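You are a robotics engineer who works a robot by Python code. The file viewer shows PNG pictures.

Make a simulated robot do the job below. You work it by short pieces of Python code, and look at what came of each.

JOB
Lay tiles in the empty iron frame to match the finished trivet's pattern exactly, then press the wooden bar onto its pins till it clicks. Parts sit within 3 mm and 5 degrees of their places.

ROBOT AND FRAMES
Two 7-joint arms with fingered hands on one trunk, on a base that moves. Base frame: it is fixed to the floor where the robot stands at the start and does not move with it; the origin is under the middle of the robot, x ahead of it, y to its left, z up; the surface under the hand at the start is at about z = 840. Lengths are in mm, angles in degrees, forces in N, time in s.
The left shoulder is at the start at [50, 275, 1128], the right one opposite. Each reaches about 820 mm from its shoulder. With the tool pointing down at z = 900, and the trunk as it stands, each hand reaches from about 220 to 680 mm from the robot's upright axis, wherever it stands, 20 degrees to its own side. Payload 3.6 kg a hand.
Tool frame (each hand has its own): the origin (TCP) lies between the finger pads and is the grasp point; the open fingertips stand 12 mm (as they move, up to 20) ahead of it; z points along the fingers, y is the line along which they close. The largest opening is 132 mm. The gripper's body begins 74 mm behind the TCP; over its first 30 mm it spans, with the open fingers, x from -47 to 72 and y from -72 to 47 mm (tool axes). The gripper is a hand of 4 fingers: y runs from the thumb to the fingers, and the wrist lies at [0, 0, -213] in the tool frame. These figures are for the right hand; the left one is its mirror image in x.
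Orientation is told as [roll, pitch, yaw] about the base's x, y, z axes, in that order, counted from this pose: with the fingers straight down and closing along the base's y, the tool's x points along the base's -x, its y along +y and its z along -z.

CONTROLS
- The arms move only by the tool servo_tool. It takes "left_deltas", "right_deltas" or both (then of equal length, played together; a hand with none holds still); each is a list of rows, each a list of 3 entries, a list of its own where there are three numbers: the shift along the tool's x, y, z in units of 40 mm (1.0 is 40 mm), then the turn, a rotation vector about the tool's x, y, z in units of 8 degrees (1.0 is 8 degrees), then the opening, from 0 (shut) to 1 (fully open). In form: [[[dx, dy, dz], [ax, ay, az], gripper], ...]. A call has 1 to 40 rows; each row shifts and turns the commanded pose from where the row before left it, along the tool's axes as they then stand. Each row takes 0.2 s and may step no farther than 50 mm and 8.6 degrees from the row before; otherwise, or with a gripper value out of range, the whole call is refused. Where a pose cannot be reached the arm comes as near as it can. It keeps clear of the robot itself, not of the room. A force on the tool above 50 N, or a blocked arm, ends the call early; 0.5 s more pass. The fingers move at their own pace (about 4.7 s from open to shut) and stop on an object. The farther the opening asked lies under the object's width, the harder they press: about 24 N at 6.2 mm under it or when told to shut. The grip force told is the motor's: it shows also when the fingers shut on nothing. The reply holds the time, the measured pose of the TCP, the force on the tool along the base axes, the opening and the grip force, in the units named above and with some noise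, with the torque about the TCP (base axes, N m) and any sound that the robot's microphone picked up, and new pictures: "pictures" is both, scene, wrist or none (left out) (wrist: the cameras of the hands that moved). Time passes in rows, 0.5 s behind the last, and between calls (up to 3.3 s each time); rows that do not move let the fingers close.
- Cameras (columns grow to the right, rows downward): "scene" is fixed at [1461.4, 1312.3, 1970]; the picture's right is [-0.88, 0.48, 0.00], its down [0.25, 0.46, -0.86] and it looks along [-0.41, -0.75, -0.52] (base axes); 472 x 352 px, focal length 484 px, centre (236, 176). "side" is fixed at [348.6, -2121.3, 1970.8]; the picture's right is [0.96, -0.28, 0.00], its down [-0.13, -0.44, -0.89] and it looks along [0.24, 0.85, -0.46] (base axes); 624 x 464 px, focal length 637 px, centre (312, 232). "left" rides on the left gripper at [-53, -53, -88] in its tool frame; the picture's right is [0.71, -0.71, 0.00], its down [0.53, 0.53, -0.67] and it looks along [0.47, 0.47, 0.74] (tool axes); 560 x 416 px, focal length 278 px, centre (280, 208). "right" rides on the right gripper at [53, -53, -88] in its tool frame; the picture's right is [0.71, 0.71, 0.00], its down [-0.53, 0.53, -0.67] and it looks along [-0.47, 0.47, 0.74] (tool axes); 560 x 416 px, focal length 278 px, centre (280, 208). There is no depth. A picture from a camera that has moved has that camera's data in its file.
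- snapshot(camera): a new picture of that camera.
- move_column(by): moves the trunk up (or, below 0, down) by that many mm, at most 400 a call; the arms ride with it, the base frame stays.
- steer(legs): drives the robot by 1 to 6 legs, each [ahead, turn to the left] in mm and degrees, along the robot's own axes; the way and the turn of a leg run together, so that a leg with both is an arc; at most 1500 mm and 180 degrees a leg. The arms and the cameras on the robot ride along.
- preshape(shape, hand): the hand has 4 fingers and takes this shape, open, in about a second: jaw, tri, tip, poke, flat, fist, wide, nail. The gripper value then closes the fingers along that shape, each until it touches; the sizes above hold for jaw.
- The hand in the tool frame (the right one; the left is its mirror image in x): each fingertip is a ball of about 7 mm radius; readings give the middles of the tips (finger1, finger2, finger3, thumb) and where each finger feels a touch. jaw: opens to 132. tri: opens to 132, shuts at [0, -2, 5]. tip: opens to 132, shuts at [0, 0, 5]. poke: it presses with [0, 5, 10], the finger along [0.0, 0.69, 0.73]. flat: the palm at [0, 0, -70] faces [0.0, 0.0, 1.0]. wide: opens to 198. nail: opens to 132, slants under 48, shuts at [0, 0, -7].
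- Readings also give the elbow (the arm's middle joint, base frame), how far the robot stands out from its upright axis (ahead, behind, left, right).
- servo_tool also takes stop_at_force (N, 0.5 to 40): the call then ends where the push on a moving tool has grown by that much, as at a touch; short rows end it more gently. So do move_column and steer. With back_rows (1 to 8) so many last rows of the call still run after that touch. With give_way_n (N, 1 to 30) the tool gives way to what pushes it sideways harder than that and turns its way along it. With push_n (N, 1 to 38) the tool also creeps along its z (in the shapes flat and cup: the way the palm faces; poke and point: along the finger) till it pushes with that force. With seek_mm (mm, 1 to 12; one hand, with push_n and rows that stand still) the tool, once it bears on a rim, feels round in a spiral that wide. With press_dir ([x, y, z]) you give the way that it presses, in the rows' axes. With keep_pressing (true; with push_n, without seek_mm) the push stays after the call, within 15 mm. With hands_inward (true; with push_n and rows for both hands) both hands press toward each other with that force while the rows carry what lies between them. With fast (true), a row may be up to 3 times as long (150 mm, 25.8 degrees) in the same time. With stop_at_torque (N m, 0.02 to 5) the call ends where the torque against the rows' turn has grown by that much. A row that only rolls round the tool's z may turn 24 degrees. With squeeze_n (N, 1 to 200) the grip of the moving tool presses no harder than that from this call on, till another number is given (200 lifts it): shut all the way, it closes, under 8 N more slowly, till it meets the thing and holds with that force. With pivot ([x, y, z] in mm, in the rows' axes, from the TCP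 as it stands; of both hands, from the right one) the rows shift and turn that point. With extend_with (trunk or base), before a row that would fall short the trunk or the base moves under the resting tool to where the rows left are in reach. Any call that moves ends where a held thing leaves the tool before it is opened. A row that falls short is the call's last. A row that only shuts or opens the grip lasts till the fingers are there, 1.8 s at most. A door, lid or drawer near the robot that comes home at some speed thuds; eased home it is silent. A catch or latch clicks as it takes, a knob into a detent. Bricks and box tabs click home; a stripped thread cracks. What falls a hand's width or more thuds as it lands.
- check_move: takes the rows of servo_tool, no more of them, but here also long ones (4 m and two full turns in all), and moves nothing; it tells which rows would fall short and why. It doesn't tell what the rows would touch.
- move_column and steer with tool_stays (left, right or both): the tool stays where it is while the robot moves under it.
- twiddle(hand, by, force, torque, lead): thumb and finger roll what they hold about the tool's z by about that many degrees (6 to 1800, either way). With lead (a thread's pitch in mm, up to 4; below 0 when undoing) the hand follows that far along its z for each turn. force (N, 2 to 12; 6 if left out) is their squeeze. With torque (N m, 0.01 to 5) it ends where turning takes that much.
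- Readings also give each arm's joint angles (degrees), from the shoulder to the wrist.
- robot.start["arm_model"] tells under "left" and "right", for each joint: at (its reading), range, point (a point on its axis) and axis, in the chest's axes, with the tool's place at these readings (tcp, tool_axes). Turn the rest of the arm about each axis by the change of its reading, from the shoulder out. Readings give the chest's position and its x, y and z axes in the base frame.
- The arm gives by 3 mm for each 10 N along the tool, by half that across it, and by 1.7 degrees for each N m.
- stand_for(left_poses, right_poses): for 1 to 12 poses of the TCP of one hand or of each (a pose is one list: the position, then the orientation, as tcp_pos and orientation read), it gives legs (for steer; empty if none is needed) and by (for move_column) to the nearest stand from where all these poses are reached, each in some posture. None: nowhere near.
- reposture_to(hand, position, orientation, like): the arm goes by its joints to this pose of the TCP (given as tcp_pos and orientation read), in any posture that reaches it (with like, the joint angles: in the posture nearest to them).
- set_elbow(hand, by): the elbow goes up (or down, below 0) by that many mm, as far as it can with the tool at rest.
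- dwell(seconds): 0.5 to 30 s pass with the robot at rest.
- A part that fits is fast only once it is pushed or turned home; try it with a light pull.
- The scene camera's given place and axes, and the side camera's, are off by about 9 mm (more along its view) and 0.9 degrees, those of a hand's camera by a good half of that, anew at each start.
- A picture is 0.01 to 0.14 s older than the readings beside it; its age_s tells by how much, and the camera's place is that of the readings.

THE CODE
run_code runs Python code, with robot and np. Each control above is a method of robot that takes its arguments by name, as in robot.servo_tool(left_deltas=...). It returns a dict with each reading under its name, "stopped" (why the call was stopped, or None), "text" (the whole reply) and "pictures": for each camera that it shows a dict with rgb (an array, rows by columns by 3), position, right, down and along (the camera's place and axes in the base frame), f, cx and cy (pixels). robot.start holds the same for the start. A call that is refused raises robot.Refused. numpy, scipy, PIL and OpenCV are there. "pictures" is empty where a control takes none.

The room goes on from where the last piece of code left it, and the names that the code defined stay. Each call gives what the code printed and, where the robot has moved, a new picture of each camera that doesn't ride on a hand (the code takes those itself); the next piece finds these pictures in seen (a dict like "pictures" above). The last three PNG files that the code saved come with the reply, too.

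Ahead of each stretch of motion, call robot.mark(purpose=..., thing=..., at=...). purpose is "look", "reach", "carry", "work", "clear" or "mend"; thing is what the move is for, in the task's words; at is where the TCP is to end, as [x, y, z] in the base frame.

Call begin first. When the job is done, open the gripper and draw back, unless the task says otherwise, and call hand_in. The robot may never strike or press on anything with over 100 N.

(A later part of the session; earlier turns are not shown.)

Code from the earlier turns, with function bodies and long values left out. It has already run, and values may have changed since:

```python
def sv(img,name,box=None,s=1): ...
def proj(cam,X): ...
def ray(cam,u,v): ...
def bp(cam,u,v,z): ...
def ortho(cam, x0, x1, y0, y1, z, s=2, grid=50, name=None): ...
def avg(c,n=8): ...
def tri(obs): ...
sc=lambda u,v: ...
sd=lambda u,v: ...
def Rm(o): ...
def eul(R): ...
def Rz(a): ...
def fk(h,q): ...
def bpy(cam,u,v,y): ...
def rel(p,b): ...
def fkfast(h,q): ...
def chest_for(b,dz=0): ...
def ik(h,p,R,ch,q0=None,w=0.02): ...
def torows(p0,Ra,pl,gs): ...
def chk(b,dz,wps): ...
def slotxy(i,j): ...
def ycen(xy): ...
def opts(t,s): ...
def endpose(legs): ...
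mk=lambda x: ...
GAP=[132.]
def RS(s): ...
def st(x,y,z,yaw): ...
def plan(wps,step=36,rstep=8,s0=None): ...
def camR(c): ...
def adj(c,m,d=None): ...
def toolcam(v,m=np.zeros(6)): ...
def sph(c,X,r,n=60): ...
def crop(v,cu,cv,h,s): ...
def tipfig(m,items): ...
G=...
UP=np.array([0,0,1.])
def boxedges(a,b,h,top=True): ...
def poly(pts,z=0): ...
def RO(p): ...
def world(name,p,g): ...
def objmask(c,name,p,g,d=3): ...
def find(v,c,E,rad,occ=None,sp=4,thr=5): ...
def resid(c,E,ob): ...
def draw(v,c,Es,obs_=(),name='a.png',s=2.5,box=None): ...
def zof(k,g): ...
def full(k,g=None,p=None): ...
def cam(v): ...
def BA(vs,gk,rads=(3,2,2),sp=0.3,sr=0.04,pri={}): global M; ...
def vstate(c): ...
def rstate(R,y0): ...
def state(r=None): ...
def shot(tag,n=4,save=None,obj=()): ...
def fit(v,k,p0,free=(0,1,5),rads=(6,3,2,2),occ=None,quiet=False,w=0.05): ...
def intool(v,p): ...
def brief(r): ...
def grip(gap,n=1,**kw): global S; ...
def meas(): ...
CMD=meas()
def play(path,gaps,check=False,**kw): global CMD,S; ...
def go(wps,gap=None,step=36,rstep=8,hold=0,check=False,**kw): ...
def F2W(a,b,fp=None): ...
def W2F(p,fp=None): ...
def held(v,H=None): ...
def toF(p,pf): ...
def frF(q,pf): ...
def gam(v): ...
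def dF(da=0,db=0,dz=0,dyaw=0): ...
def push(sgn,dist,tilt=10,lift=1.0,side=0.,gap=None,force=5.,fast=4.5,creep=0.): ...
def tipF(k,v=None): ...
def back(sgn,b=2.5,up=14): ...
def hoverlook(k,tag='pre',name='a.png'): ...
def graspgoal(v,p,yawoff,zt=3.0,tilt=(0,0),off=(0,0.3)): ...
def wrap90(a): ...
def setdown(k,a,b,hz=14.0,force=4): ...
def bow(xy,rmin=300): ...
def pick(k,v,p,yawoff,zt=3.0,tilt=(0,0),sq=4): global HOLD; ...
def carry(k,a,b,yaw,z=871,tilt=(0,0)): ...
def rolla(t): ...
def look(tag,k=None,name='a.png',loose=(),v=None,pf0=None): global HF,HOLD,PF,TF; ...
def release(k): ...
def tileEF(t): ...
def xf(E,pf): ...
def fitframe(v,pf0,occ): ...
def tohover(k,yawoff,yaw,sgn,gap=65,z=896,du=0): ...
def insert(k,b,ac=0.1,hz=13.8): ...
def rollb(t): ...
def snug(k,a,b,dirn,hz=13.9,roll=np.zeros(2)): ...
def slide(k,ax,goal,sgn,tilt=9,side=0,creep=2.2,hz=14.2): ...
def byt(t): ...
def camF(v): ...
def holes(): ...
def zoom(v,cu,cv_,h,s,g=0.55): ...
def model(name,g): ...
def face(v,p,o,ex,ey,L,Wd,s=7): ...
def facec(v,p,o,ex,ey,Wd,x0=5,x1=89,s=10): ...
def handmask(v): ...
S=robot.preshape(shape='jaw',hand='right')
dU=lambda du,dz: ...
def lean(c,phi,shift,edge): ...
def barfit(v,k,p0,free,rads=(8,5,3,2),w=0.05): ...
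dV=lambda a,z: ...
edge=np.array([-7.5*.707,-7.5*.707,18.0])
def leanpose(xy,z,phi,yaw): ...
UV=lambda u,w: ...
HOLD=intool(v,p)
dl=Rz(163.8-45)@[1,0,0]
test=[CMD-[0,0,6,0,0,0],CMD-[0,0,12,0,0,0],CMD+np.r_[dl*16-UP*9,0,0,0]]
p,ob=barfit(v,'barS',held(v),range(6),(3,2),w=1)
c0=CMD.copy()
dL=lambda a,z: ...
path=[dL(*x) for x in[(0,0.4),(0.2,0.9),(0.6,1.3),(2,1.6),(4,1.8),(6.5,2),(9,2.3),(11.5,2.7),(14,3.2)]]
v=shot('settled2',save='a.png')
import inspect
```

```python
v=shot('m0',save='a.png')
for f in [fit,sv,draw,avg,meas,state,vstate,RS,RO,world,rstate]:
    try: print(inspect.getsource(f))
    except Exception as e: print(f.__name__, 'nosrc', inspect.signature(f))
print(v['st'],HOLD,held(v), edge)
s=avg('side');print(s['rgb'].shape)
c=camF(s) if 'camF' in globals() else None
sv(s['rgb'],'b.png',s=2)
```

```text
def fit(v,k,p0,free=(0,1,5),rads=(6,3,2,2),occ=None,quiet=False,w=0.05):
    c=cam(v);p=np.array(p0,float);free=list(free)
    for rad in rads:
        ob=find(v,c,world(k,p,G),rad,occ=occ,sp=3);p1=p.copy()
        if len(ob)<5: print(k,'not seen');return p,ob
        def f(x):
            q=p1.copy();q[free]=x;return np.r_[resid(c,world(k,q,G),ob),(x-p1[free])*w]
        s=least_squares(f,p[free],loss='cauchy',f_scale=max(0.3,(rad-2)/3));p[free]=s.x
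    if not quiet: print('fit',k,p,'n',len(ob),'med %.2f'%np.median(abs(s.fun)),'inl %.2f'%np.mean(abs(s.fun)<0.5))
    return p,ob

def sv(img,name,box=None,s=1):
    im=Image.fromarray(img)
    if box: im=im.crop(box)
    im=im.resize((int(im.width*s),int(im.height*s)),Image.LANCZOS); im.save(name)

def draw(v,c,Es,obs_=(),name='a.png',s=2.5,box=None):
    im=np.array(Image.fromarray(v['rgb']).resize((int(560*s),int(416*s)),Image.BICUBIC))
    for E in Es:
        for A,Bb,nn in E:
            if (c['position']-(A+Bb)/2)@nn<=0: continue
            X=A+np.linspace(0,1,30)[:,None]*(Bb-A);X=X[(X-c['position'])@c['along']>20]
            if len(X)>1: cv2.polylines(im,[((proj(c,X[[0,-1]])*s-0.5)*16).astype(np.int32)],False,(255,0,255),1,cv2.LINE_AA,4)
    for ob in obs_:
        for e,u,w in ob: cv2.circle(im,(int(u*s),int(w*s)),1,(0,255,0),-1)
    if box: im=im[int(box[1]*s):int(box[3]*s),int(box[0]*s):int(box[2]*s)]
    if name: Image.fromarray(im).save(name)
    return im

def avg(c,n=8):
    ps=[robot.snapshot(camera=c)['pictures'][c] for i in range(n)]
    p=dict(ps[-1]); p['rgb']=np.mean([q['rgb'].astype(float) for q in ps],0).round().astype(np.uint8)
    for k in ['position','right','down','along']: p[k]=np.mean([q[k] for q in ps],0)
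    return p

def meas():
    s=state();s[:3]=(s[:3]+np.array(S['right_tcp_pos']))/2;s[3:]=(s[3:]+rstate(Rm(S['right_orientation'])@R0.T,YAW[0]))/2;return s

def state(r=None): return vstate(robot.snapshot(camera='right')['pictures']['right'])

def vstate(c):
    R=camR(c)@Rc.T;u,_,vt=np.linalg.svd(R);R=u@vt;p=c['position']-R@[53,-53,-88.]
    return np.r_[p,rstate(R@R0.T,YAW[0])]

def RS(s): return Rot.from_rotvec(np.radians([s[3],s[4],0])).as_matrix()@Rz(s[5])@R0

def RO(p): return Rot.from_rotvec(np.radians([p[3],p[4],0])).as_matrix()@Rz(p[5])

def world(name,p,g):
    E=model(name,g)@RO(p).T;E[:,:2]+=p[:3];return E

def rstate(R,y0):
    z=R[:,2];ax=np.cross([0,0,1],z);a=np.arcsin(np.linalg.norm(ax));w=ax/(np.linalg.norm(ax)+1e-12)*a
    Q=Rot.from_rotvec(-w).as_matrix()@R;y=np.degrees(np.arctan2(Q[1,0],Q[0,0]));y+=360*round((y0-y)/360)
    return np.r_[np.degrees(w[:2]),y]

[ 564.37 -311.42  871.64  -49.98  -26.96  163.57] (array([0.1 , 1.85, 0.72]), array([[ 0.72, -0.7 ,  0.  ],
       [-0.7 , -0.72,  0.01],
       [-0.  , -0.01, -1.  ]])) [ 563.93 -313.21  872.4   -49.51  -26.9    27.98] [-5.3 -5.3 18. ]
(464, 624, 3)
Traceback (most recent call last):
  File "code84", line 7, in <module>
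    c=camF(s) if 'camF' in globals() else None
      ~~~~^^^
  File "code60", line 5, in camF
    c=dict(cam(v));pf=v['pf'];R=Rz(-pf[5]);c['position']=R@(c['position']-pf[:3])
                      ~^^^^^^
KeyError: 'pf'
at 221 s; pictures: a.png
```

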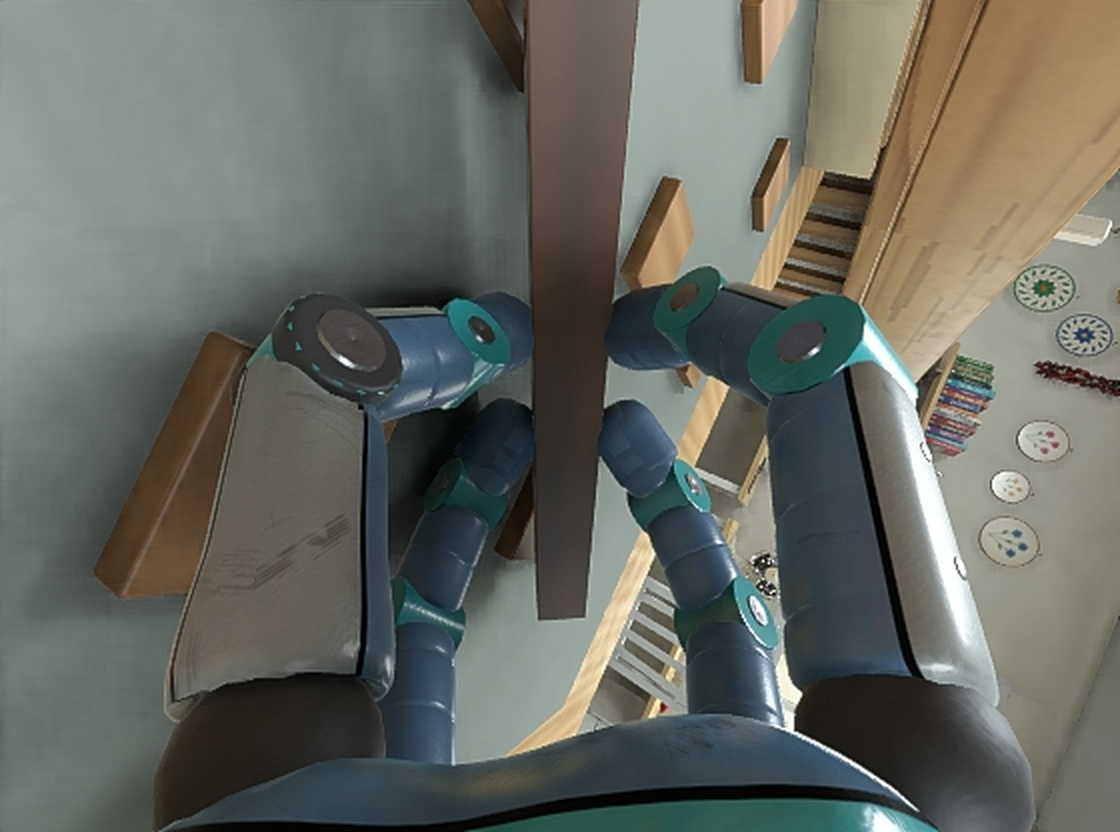

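```python
p,ob=fit(v,'barS',held(v),free=range(6),rads=(5,3,2,2),w=0.2)
print(intool(v,p))
draw(gam(v),cam(v),[world('barS',p,G)],[ob],s=2)
print(G)
print('ped',UV(606,-159),UV(702,-48))
Rb=RO(p)
for sy in(-1,1):
  for sz in (0,-16):
    for sx in (-73,73): print(sx,sy,sz,p[:3]+Rb@[sx,sy*7.5,sz])
print(proj(s,np.array([[564,-311,860.]])))
sv(s['rgb'],'b.png',box=(130,170,330,320),s=5)
```

```text
fit barS [ 568.93 -309.45  872.77  -47.72  -24.13   27.18] n 70 med 0.12 inl 1.00
(array([ 4.34, -2.65, -0.26]), array([[ 0.72, -0.7 ,  0.06],
       [-0.7 , -0.72,  0.03],
       [ 0.02, -0.06, -1.  ]]))
{'w': 54.66623138598046, 'h': 8.61634536653193, 'zt': 862.5746322583589, 'l1': 34.55666347964754, 'l2': 7.619224475625503, 'l3': 16.050491197524856, 'l4': 8.442360186290026, 'ta': 1.2936492581821686, 'tw': 13.921418371374369, 'rr': 69.25131806316139, 'pit': 55.5, 'bL': 181.9664019467356, 'bW': 15.931267677866076, 'bH': 15.0, 'bz': 862.0, 'fi': 83.2, 'fr': 7.85, 'fh': 5.366302447628818, 'ft': 3.0546358092966575, 'fz': 845.9, 'fe': 100.30639217572569, 'fn': 82.7, 's1': np.float64(23.284766607163792), 's2': 8.0, 's3': np.float64(7.19280100564113)}
ped [ 509.41 -364.72    0.  ] [ 638.69 -295.27    0.  ]
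-73 -1 0 [ 505.96 -346.6   879.16]
73 -1 0 [ 636.01 -280.23  878.42]
-73 -1 -16 [ 511.76 -358.07  869.64]
73 -1 -16 [ 641.81 -291.71  868.9 ]
-73 1 0 [ 501.85 -338.67  867.11]
73 1 0 [ 631.89 -272.31  866.37]
-73 1 -16 [ 507.65 -350.15  857.59]
73 1 -16 [ 637.7  -283.78  856.85]
[[223.56 279.74]]
at 221 s; pictures: a.png, b.png
```

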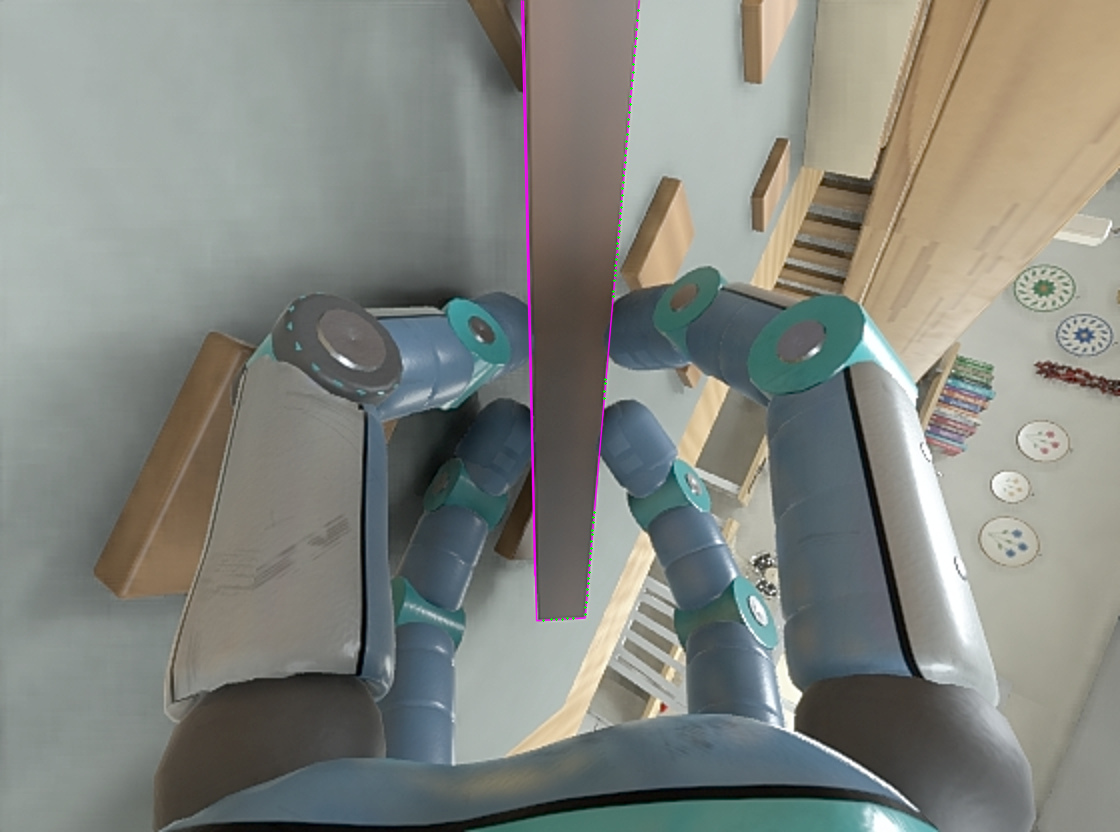

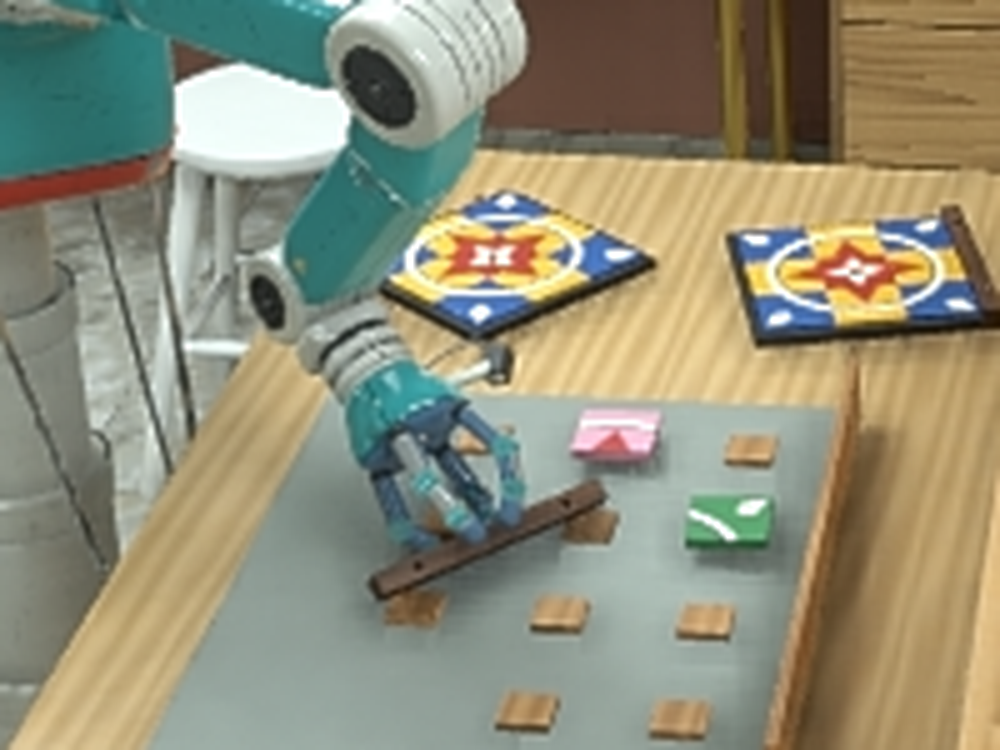

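```python
HOLD=intool(v,p)
robot.mark(purpose='mend',thing='wooden bar',at=list(map(float,dL(-2,0.6)[:3])))
go([dL(-1,2.8),dL(-2,0.6)],step=8,check=True,stop_at_force=2.5)
v=shot('m1')
p,ob=fit(v,'barS',held(v),free=range(6),rads=(4,3,2,2),w=0.2)
print(intool(v,p));Rb=RO(p)
for sx in (-73,73): print(p[:3]+Rb@[sx,7.5,-16])
draw(gam(v),cam(v),[world('barS',p,G)],[ob],s=2)
print(S.get('right_touch'))
print([ (v['st'][:3]+RS(v['st'])@t)[2]-7 for t in S['right_fingertips']])
```

```text
CMD [ 572.39 -326.02  869.9   -50.13  -26.96  163.54] rows 4
t 222.6 stop: stopped in row 4 (right hand): the force on the tool changed by as much as was asked; the commanded pose now lies on the row's line, as far along as the tool got | cam [ 572.18 -325.04  869.5   -50.08  -27.05  163.6 ] read [572.6, -327.0, 870.3] F [-1.2, 0.0, 1.6] T [0.0, 0.05, 0.01] gap 25.6 grip 1.9 tips [[19.4, 0.1, 5.3], [0.2, 19.8, 4.9], [-17.3, -0.5, 4.5], [-0.1, -17.8, 4.7]] q [  73   76 -145  134 -164   96   44] {'right_touch': [[15.4, -4.3, 4.7], [-4.7, 15.3, 3.9], [-14.8, 4.2, 5.4], [4.1, -14.0, 5.3]], 'stopped in row 4 (right hand)': "the force on the tool changed by as much as was asked; the commanded pose now lies on the row's line, as far along as the tool got"}
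fit barS [ 577.01 -323.35  870.98  -46.49  -24.06   27.13] n 69 med 0.14 inl 0.96
(array([ 4.77, -2.37, -0.13]), array([[ 0.72, -0.69,  0.07],
       [-0.69, -0.72,  0.05],
       [ 0.02, -0.08, -1.  ]]))
[ 515.83 -363.91  855.04]
[ 645.66 -297.12  855.49]
[[15.4, -4.3, 4.7], [-4.7, 15.3, 3.9], [-14.8, 4.2, 5.4], [4.1, -14.0, 5.3]]
[np.float64(871.1209597319115), np.float64(871.7239778181287), np.float64(849.5409077203585), np.float64(849.2940508549195)]
at 223 s; pictures: scene, side, a.png
```

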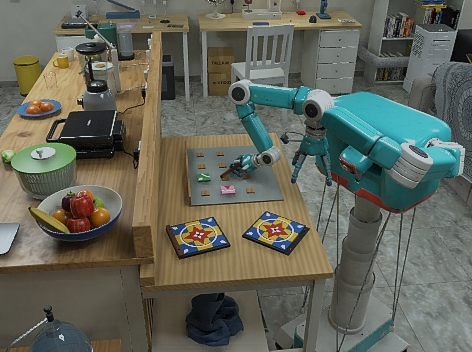

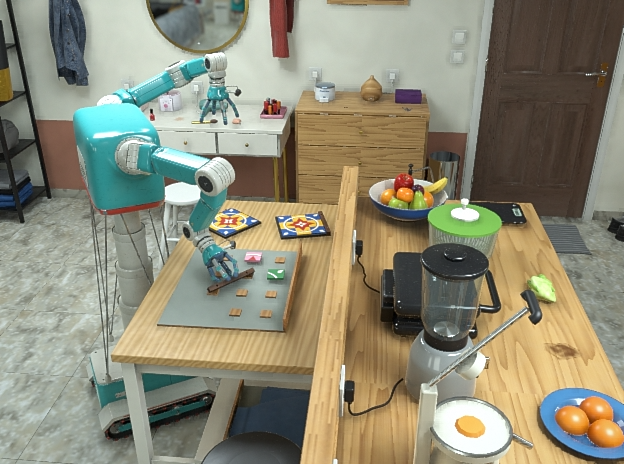

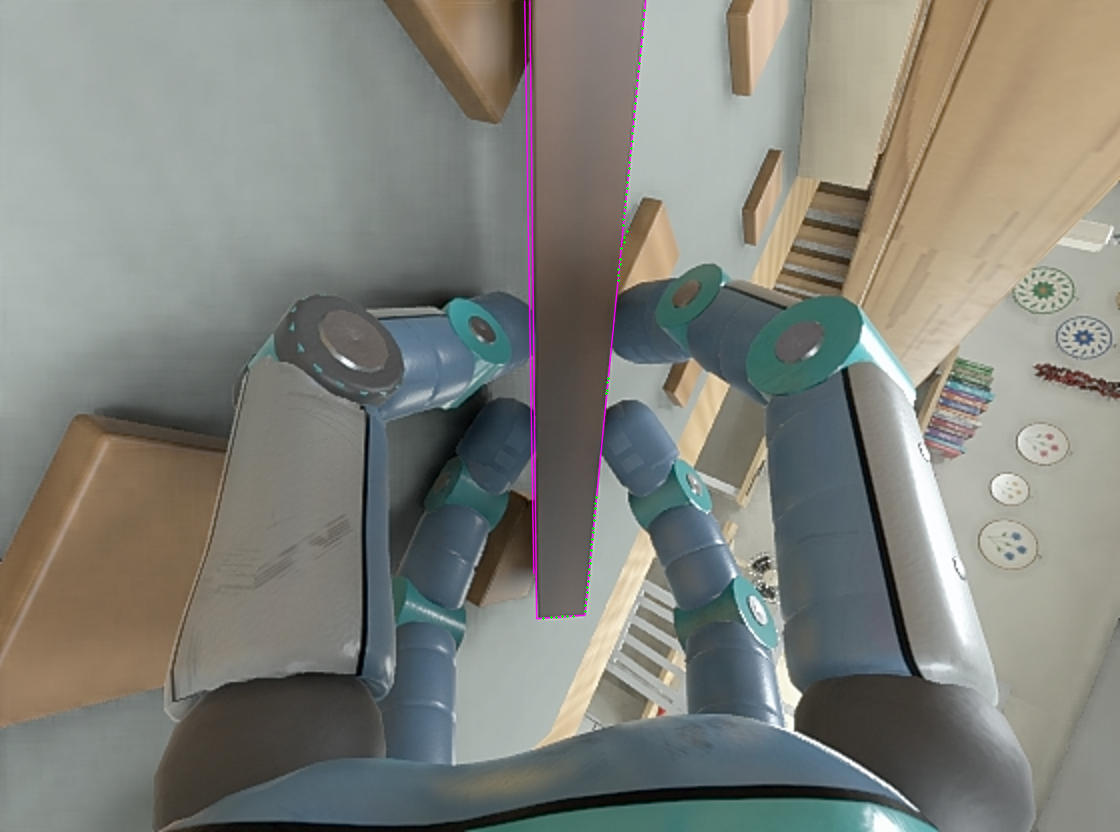

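```python
HOLD=intool(v,p);c0=CMD.copy()
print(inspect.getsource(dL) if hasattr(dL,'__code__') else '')
play([dL(0,0.6),dL(0,1.0),dL(0,1.0)],[35,35,35])
v=shot('m2')
p,ob=fit(v,'barS',p,free=range(6),rads=(6,4,3,2),w=0.1)
print(intool(v,p));Rb=RO(p)
for sx in (-73,73): print(p[:3]+Rb@[sx,7.5,-16])
draw(gam(v),cam(v),[world('barS',p,G)],[ob],s=2)
print(S.get('right_touch'))
print([ (v['st'][:3]+RS(v['st'])@t)[2]-7 for t in S['right_fingertips']])
```

```text
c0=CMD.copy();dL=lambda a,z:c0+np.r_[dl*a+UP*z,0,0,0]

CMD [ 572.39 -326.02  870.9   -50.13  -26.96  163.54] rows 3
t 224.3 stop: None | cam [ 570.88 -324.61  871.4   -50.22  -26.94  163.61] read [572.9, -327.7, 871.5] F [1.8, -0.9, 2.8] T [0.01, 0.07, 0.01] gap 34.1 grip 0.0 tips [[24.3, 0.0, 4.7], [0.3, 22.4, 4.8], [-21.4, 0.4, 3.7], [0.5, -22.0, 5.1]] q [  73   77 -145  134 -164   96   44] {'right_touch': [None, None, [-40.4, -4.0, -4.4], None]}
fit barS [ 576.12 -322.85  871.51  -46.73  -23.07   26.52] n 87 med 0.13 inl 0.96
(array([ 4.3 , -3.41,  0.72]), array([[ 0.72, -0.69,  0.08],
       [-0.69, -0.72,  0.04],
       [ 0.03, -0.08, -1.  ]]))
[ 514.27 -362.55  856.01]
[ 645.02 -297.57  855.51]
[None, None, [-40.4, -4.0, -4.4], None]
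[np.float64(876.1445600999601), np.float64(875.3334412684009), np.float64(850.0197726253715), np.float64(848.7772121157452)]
at 224 s; pictures: scene, side, a.png
```

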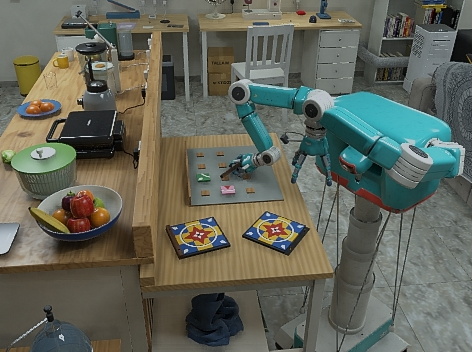

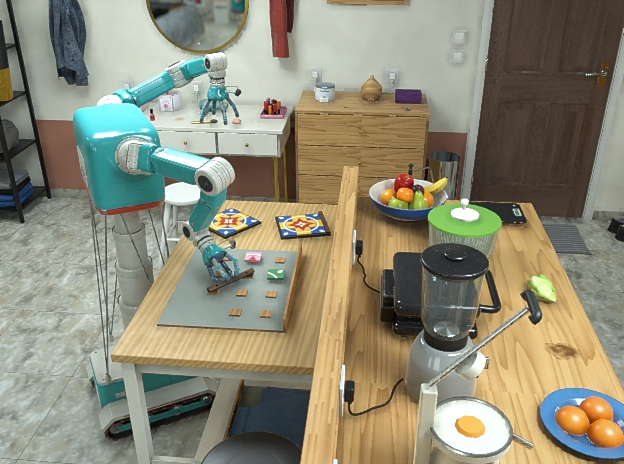

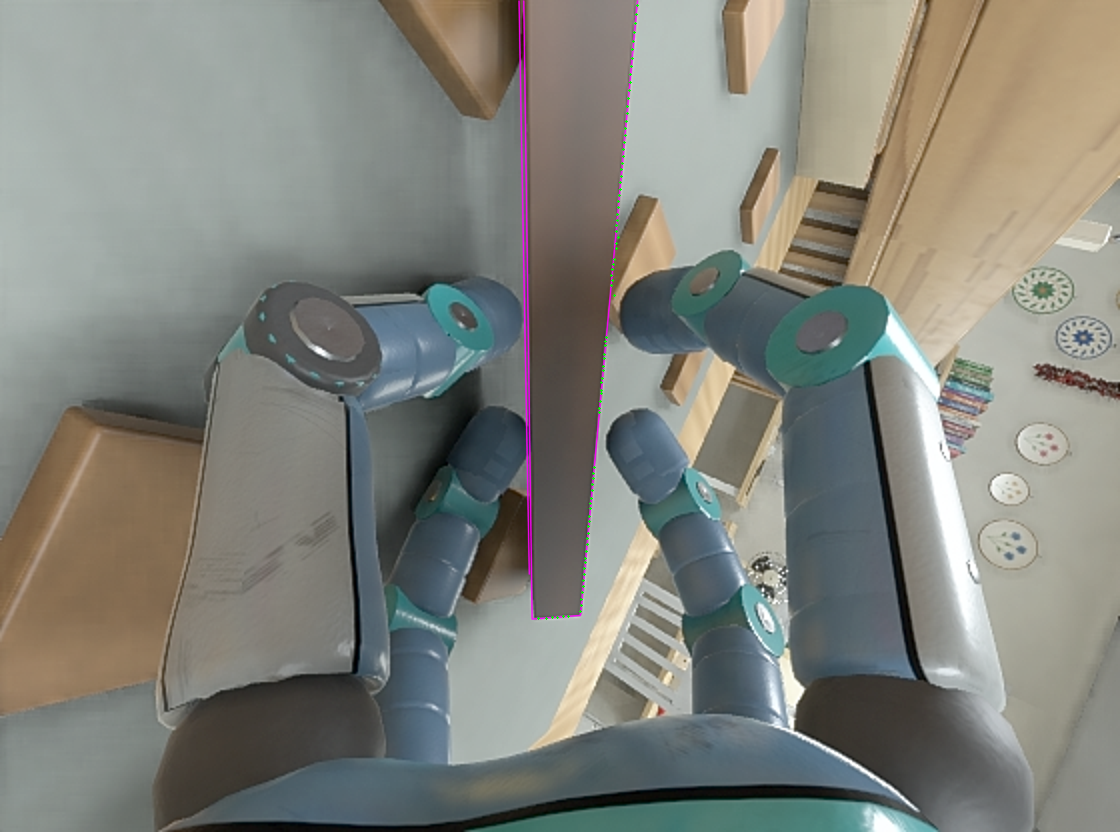

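```python
robot.mark(purpose='mend',thing='wooden bar',at=list(map(float,dL(15,2.2)[:3])))
play([dL(2,1.8),dL(5,2.0),dL(8.5,2.0),dL(12,2.1),dL(15,2.2)],[35]*5,check=True,stop_at_force=6)
v=shot('m3')
e=(p[:3]+Rb@[0,7.5,-16]);pu=np.r_[(e+dl*8)[:2],870,0,0,26.5]
pu,ob=fit(v,'bar',pu,free=(0,1,2,5),rads=(10,6,4,3,2),w=0.1)
draw(gam(v),cam(v),[world('bar',pu,G)],[ob],s=2)
print(S.get('right_touch'))
s=avg('side');sv(s['rgb'],'b.png',box=(130,170,330,320),s=5)
```

```text
CMD [ 565.16 -312.87  872.1   -50.13  -26.96  163.54] rows 5
t 225.8 stop: None | cam [ 564.61 -311.07  873.52  -50.15  -26.99  163.75] read [565.7, -312.6, 872.9] F [1.0, -0.9, 4.2] T [0.04, 0.06, 0.03] gap 34.3 grip 0.2 tips [[24.3, 0.0, 4.7], [0.3, 22.4, 4.8], [-23.6, 0.5, 4.6], [0.5, -22.0, 5.1]] q [  70   76 -141  136 -163  100   43] {'right_touch': [None, None, [-41.7, -3.7, -3.7], [-4.5, -53.4, -30.1]]}
fit bar [ 574.17 -327.65  870.66    0.      0.     27.  ] n 271 med 0.14 inl 0.92
[None, None, [-41.7, -3.7, -3.7], [-4.5, -53.4, -30.1]]
at 226 s; pictures: scene, side, a.png, b.png
```

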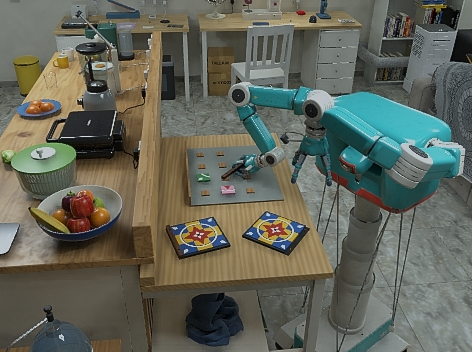

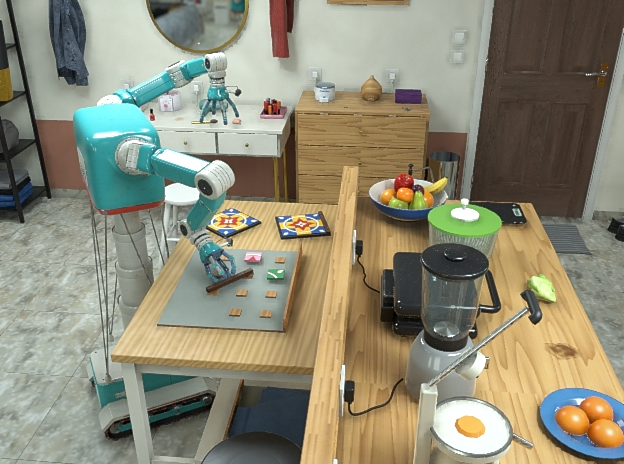

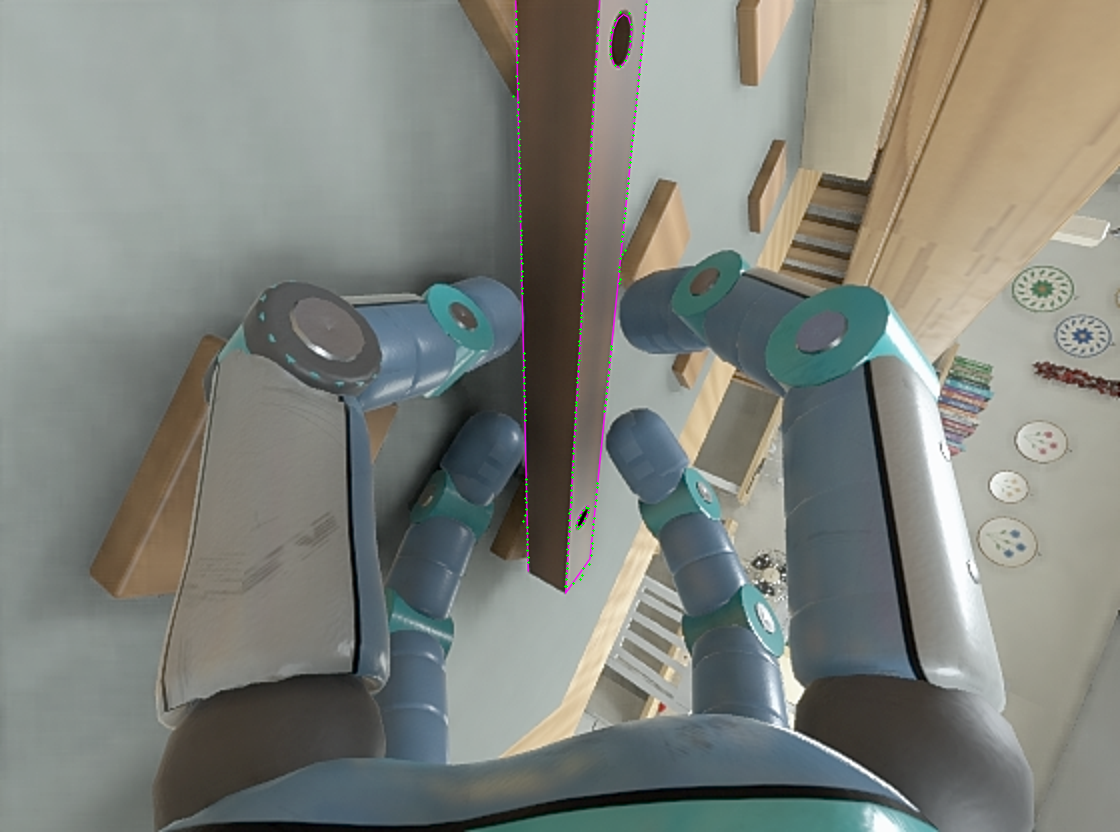

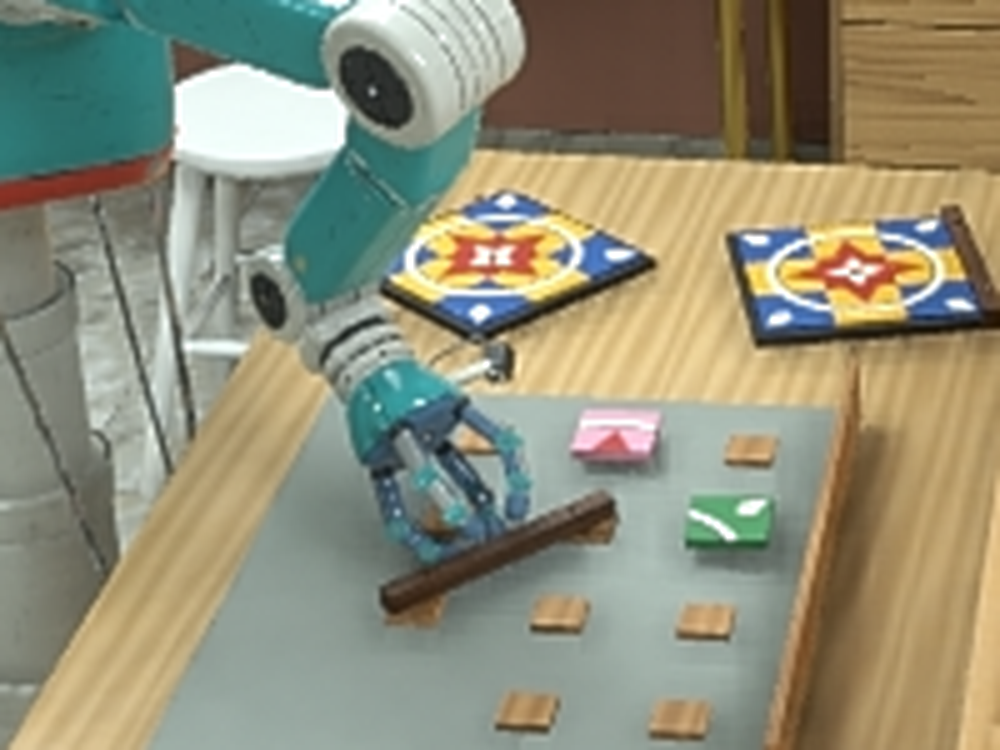

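```python
def tipclear(s,gap,pb):
    r=gap/2+6.2;T=np.array([[r,0,5],[0,r,5],[-r,0,5],[0,-r,5.]]);out=[]
    for t in T:
        q=RO(pb).T@(s[:3]+RS(s)@t-pb[:3]);d=np.maximum(np.abs(q-[0,0,-7.5])-[91,8,7.5],0);out.append(np.linalg.norm(d)-7.5)
    return np.round(out,1)
PB=pu.copy();a0=CMD.copy()
def wp(a,z,f,yaw): return np.r_[a0[:3]+dl*a+UP*z,a0[3:5]*f,yaw]
hov=np.r_[PB[0],PB[1],886,0,0,162.0]
W=[wp(2,9,0.97,163.5),wp(-3,17,0.6,163),np.r_[PB[:2]+dl[:2]*3,889,a0[3:5]*0.22,162.3],hov]
path=plan(W,step=14,rstep=7.5,s0=CMD);gaps=list(np.interp(range(len(path)),[1,len(path)-3],[35,46]))
for s_,g_ in zip(path,gaps): print(s_,round(g_),tipclear(s_,g_,PB))
```

```text
[ 564.46 -311.59  878.03  -49.42  -26.58  163.52] 35 [10.9 11.1  8.   8.8]
[ 564.45 -311.6   884.78  -44.98  -24.19  163.41] 35 [16.5 16.5  9.5 10.2]
[ 565.25 -313.07  887.71  -38.58  -20.75  163.24] 37 [18.  18.  10.3 11.1]
[ 566.24 -314.85  889.    -32.18  -17.31  163.06] 39 [17.6 17.5 11.  11.7]
[ 567.74 -317.32  889.1   -25.78  -13.87  162.85] 40 [15.8 15.7 10.8 11.5]
[ 570.13 -320.96  889.07  -19.39  -10.43  162.6 ] 42 [14.  13.9  9.4  9.9]
[ 572.3  -324.3   889.02  -12.99   -6.99  162.36] 44 [13.1 13.1  8.6  8.9]
[ 573.46 -326.3   888.31   -6.59   -3.54  162.17] 46 [11.8 11.8  9.1  9.3]
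[ 574.   -327.28  886.84   -2.24   -1.2   162.05] 46 [9.9 9.9 8.9 9. ]
[ 574.17 -327.65  886.      0.      0.    162.  ] 46 [8.8 8.8 8.8 8.8]
at 226 s; pictures: none, as the robot has not moved
```

```python
robot.mark(purpose='reach',thing='wooden bar',at=[float(PB[0]),float(PB[1]),871.5])
play(path,gaps,check=True)
v=shot('m4')
pu,ob=fit(v,'bar',PB,free=(0,1,2,5),rads=(10,6,4,3,2),w=0.1)
p6,ob=fit(v,'bar',pu,free=range(6),rads=(3,2,2),w=0.1)
draw(gam(v),cam(v),[world('bar',p6,G)],[ob],s=2)
g=graspgoal(v,pu,135,1.2,(0,0),off=(0,0));print(g,intool(v,p6))
```

```text
CMD [ 574.17 -327.65  886.      0.      0.    162.  ] rows 10
t 228.3 stop: None | cam [ 573.39 -325.54  885.53   -0.34   -0.15  162.07] read [572.8, -326.4, 886.3] F [-0.7, 0.0, 0.2] T [-0.01, 0.01, -0.04] gap 47.7 grip 0.2 tips [[28.8, -0.2, 5.6], [0.7, 29.4, 5.5], [-29.7, -0.2, 5.5], [0.4, -29.6, 4.5]] q [  78  115 -122  118  -92   44  -48] {}
fit bar [ 574.73 -326.62  868.87    0.      0.     26.94] n 221 med 0.16 inl 0.96
fit bar [ 574.78 -326.6   869.1     1.66    0.62   26.95] n 221 med 0.16 inl 0.96
[ 575.52 -328.73  870.53    0.34    0.15  161.87] (array([ 1.58,  0.5 , 16.45]), array([[ 0.71, -0.71,  0.02],
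       [-0.71, -0.71,  0.03],
       [-0.  , -0.04, -1.  ]]))
at 228 s; pictures: scene, side, a.png
```

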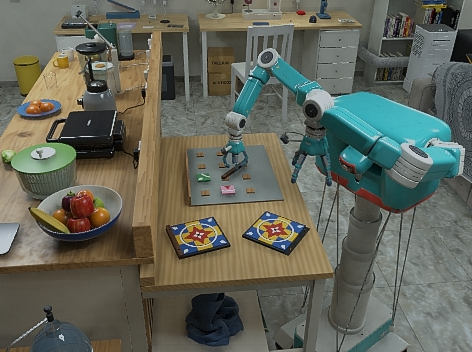

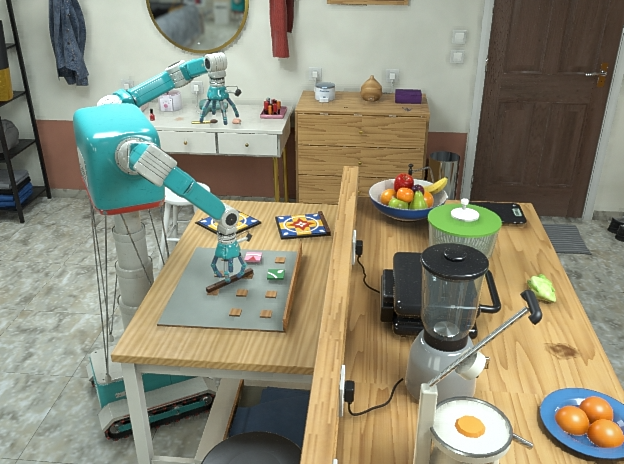

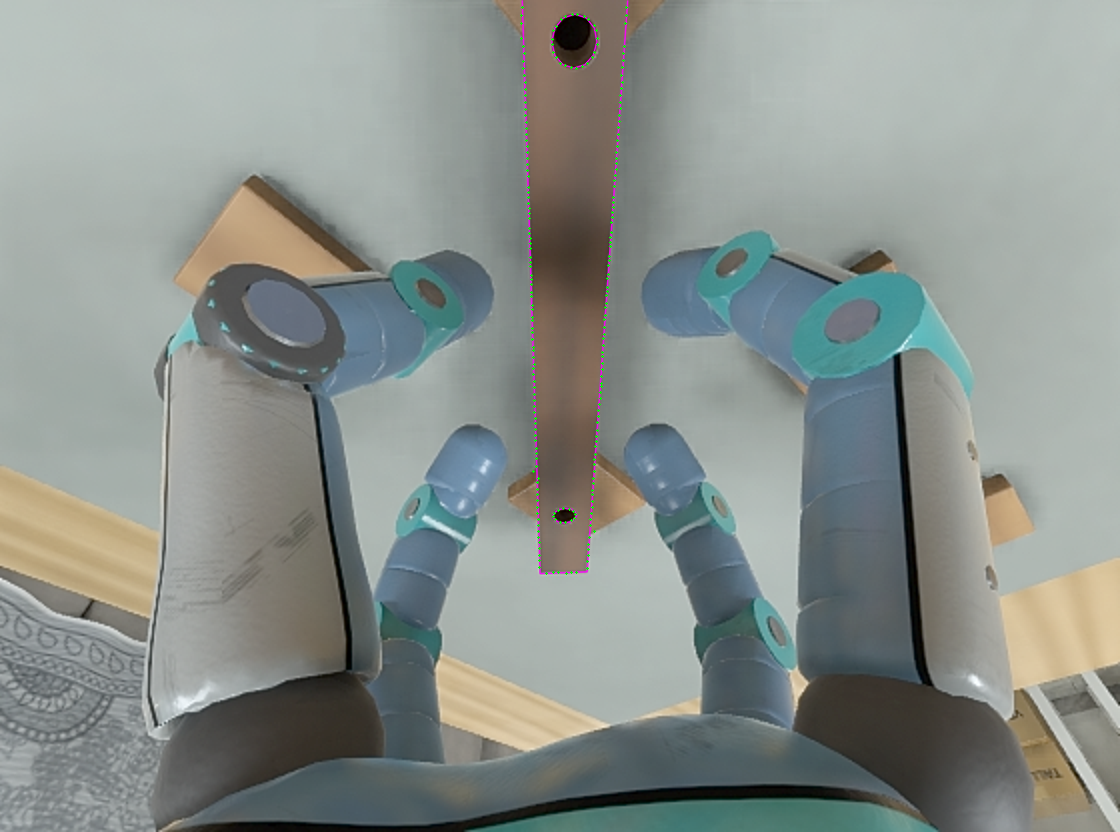

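```python
g=graspgoal(v,pu,135,0.8,(0,0),off=(0.7,0.7));print(g)
path=plan([g],step=9,s0=CMD);play(path,list(np.linspace(44,38,len(path))),stop_at_force=4)
v=shot('m5');pu,ob=fit(v,'bar',pu,free=(0,1,2,5),rads=(6,4,3,2),w=0.1);H=intool(v,pu);print(H[0])
if not S['stopped'] and -0.8<H[0][2]<2.0:
    grip(14,3,squeeze_n=9);print(S.get('right_touch'))
    v=shot('m6')
p6,ob=fit(v,'bar',pu,free=range(6),rads=(5,3,2,2),w=0.1);HOLD=intool(v,p6);print(HOLD)
draw(gam(v),cam(v),[world('bar',p6,G)],[ob],s=2)
```

```text
[ 575.07 -327.85  870.13    0.34    0.15  161.87]
CMD [ 575.07 -327.85  870.13    0.34    0.15  161.87] rows 4
t 229.7 stop: None | cam [ 575.15 -324.2   869.06    0.41    0.18  162.01] read [577.0, -325.6, 870.3] F [0.5, 0.3, 0.9] T [0.0, 0.0, 0.0] gap 35.8 grip 0.1 tips [[25.0, -0.6, 5.3], [0.6, 24.6, 4.8], [-25.3, -0.6, 4.9], [0.6, -25.7, 6.4]] q [  76  112 -124  116  -91   40  -48] {}
fit bar [ 574.85 -326.03  867.66    0.      0.     26.88] n 215 med 0.17 inl 0.92
[0.28 1.83 1.39]
t 231.0 stop: None | cam [ 574.81 -323.89  868.91    0.4     0.13  161.99] read [576.6, -325.2, 870.1] F [0.6, -0.2, -0.4] T [0.04, 0.0, -0.02] gap 21.5 grip 8.9 tips [[17.8, -0.1, 5.4], [-0.7, 16.6, 5.3], [-16.8, -0.2, 4.5], [-0.5, -15.6, 4.8]] q [  76  112 -124  116  -92   40  -48] {'left_mean force': [-0.01, 0.14, 0.07], 'right_mean force': [0.16, 0.04, -0.07], 'right_touch': [[14.5, -3.0, 5.2], [-3.0, 13.9, 5.0], [-14.5, 2.8, 5.2], [3.0, -13.7, 4.5]]}
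[[14.5, -3.0, 5.2], [-3.0, 13.9, 5.0], [-14.5, 2.8, 5.2], [3.0, -13.7, 4.5]]
fit bar [ 573.8  -325.82  868.59    0.17    0.35   26.39] n 164 med 0.16 inl 0.92
(array([-0.36,  2.15,  0.31]), array([[ 0.71, -0.7 ,  0.  ],
       [-0.7 , -0.71, -0.01],
       [ 0.01,  0.  , -1.  ]]))
at 231 s; pictures: scene, side, a.png
```

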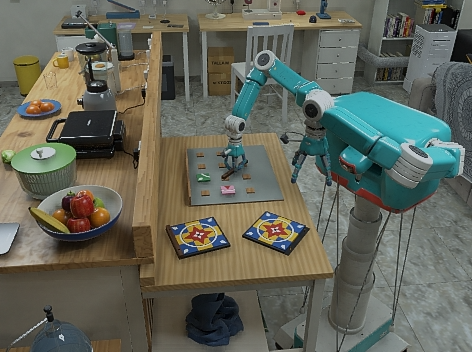

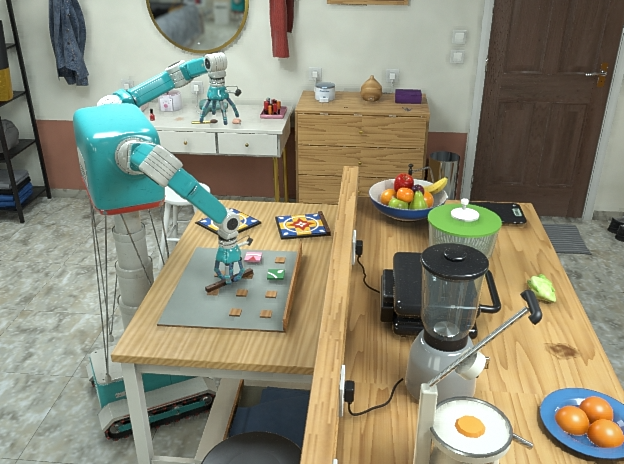

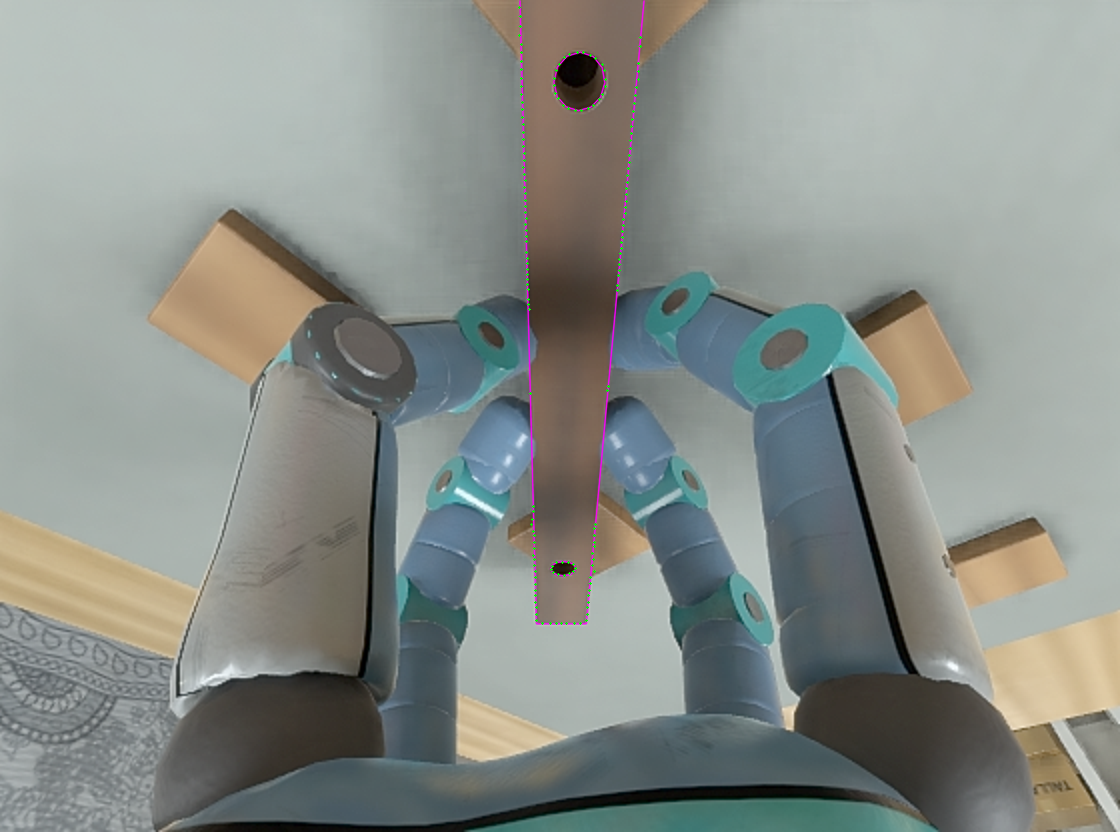

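```python
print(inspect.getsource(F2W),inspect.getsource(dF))
seat=np.array([641.2,123.9,0])+Rz(29.86)@[0,91,0]
hs=st(0,0,880,165.4);hs[3:5]=[0.1,-0.1];hs[:2]=(seat-RS(hs)@HOLD[0])[:2];print(hs)
robot.mark(purpose='carry',thing='wooden bar',at=[float(hs[0]),float(hs[1]),868.0])
up=CMD.copy();up[2]=892
def w_(x,y,z,yaw): return np.r_[x,y,z,0.2,0,yaw]
go([up,w_(586,-290,908,162.3),w_(640,-70,910,163.8),w_(605,165,904,165.2),np.r_[hs[:2],889,hs[3:]],hs],step=30,check=True)
v=look('b1','bar');print(holes());print(S.get('right_touch'))
```

```text
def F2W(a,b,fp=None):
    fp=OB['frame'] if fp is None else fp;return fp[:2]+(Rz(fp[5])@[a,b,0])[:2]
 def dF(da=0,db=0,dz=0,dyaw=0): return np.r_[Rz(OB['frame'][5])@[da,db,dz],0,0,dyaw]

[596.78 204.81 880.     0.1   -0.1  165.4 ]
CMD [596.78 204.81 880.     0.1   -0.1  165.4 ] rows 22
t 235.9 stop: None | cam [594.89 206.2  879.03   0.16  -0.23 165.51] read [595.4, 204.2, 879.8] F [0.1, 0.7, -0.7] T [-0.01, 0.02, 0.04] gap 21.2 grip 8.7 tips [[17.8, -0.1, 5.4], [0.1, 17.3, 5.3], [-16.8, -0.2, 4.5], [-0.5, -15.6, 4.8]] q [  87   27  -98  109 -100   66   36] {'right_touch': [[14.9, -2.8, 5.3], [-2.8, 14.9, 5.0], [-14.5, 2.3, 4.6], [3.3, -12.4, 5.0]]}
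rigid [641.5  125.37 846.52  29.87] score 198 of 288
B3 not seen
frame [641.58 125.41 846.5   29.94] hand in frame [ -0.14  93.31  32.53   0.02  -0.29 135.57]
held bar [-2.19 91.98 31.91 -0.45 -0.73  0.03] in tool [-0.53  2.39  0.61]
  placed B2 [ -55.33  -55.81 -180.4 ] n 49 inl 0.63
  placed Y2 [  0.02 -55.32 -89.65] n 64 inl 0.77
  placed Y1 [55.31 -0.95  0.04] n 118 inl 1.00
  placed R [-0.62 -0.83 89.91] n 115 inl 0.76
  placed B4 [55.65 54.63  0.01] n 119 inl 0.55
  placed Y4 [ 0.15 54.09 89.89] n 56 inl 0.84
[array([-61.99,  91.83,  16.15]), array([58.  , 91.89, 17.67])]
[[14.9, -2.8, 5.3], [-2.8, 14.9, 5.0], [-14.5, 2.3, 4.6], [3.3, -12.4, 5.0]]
at 236 s; pictures: scene, side, a.png
```

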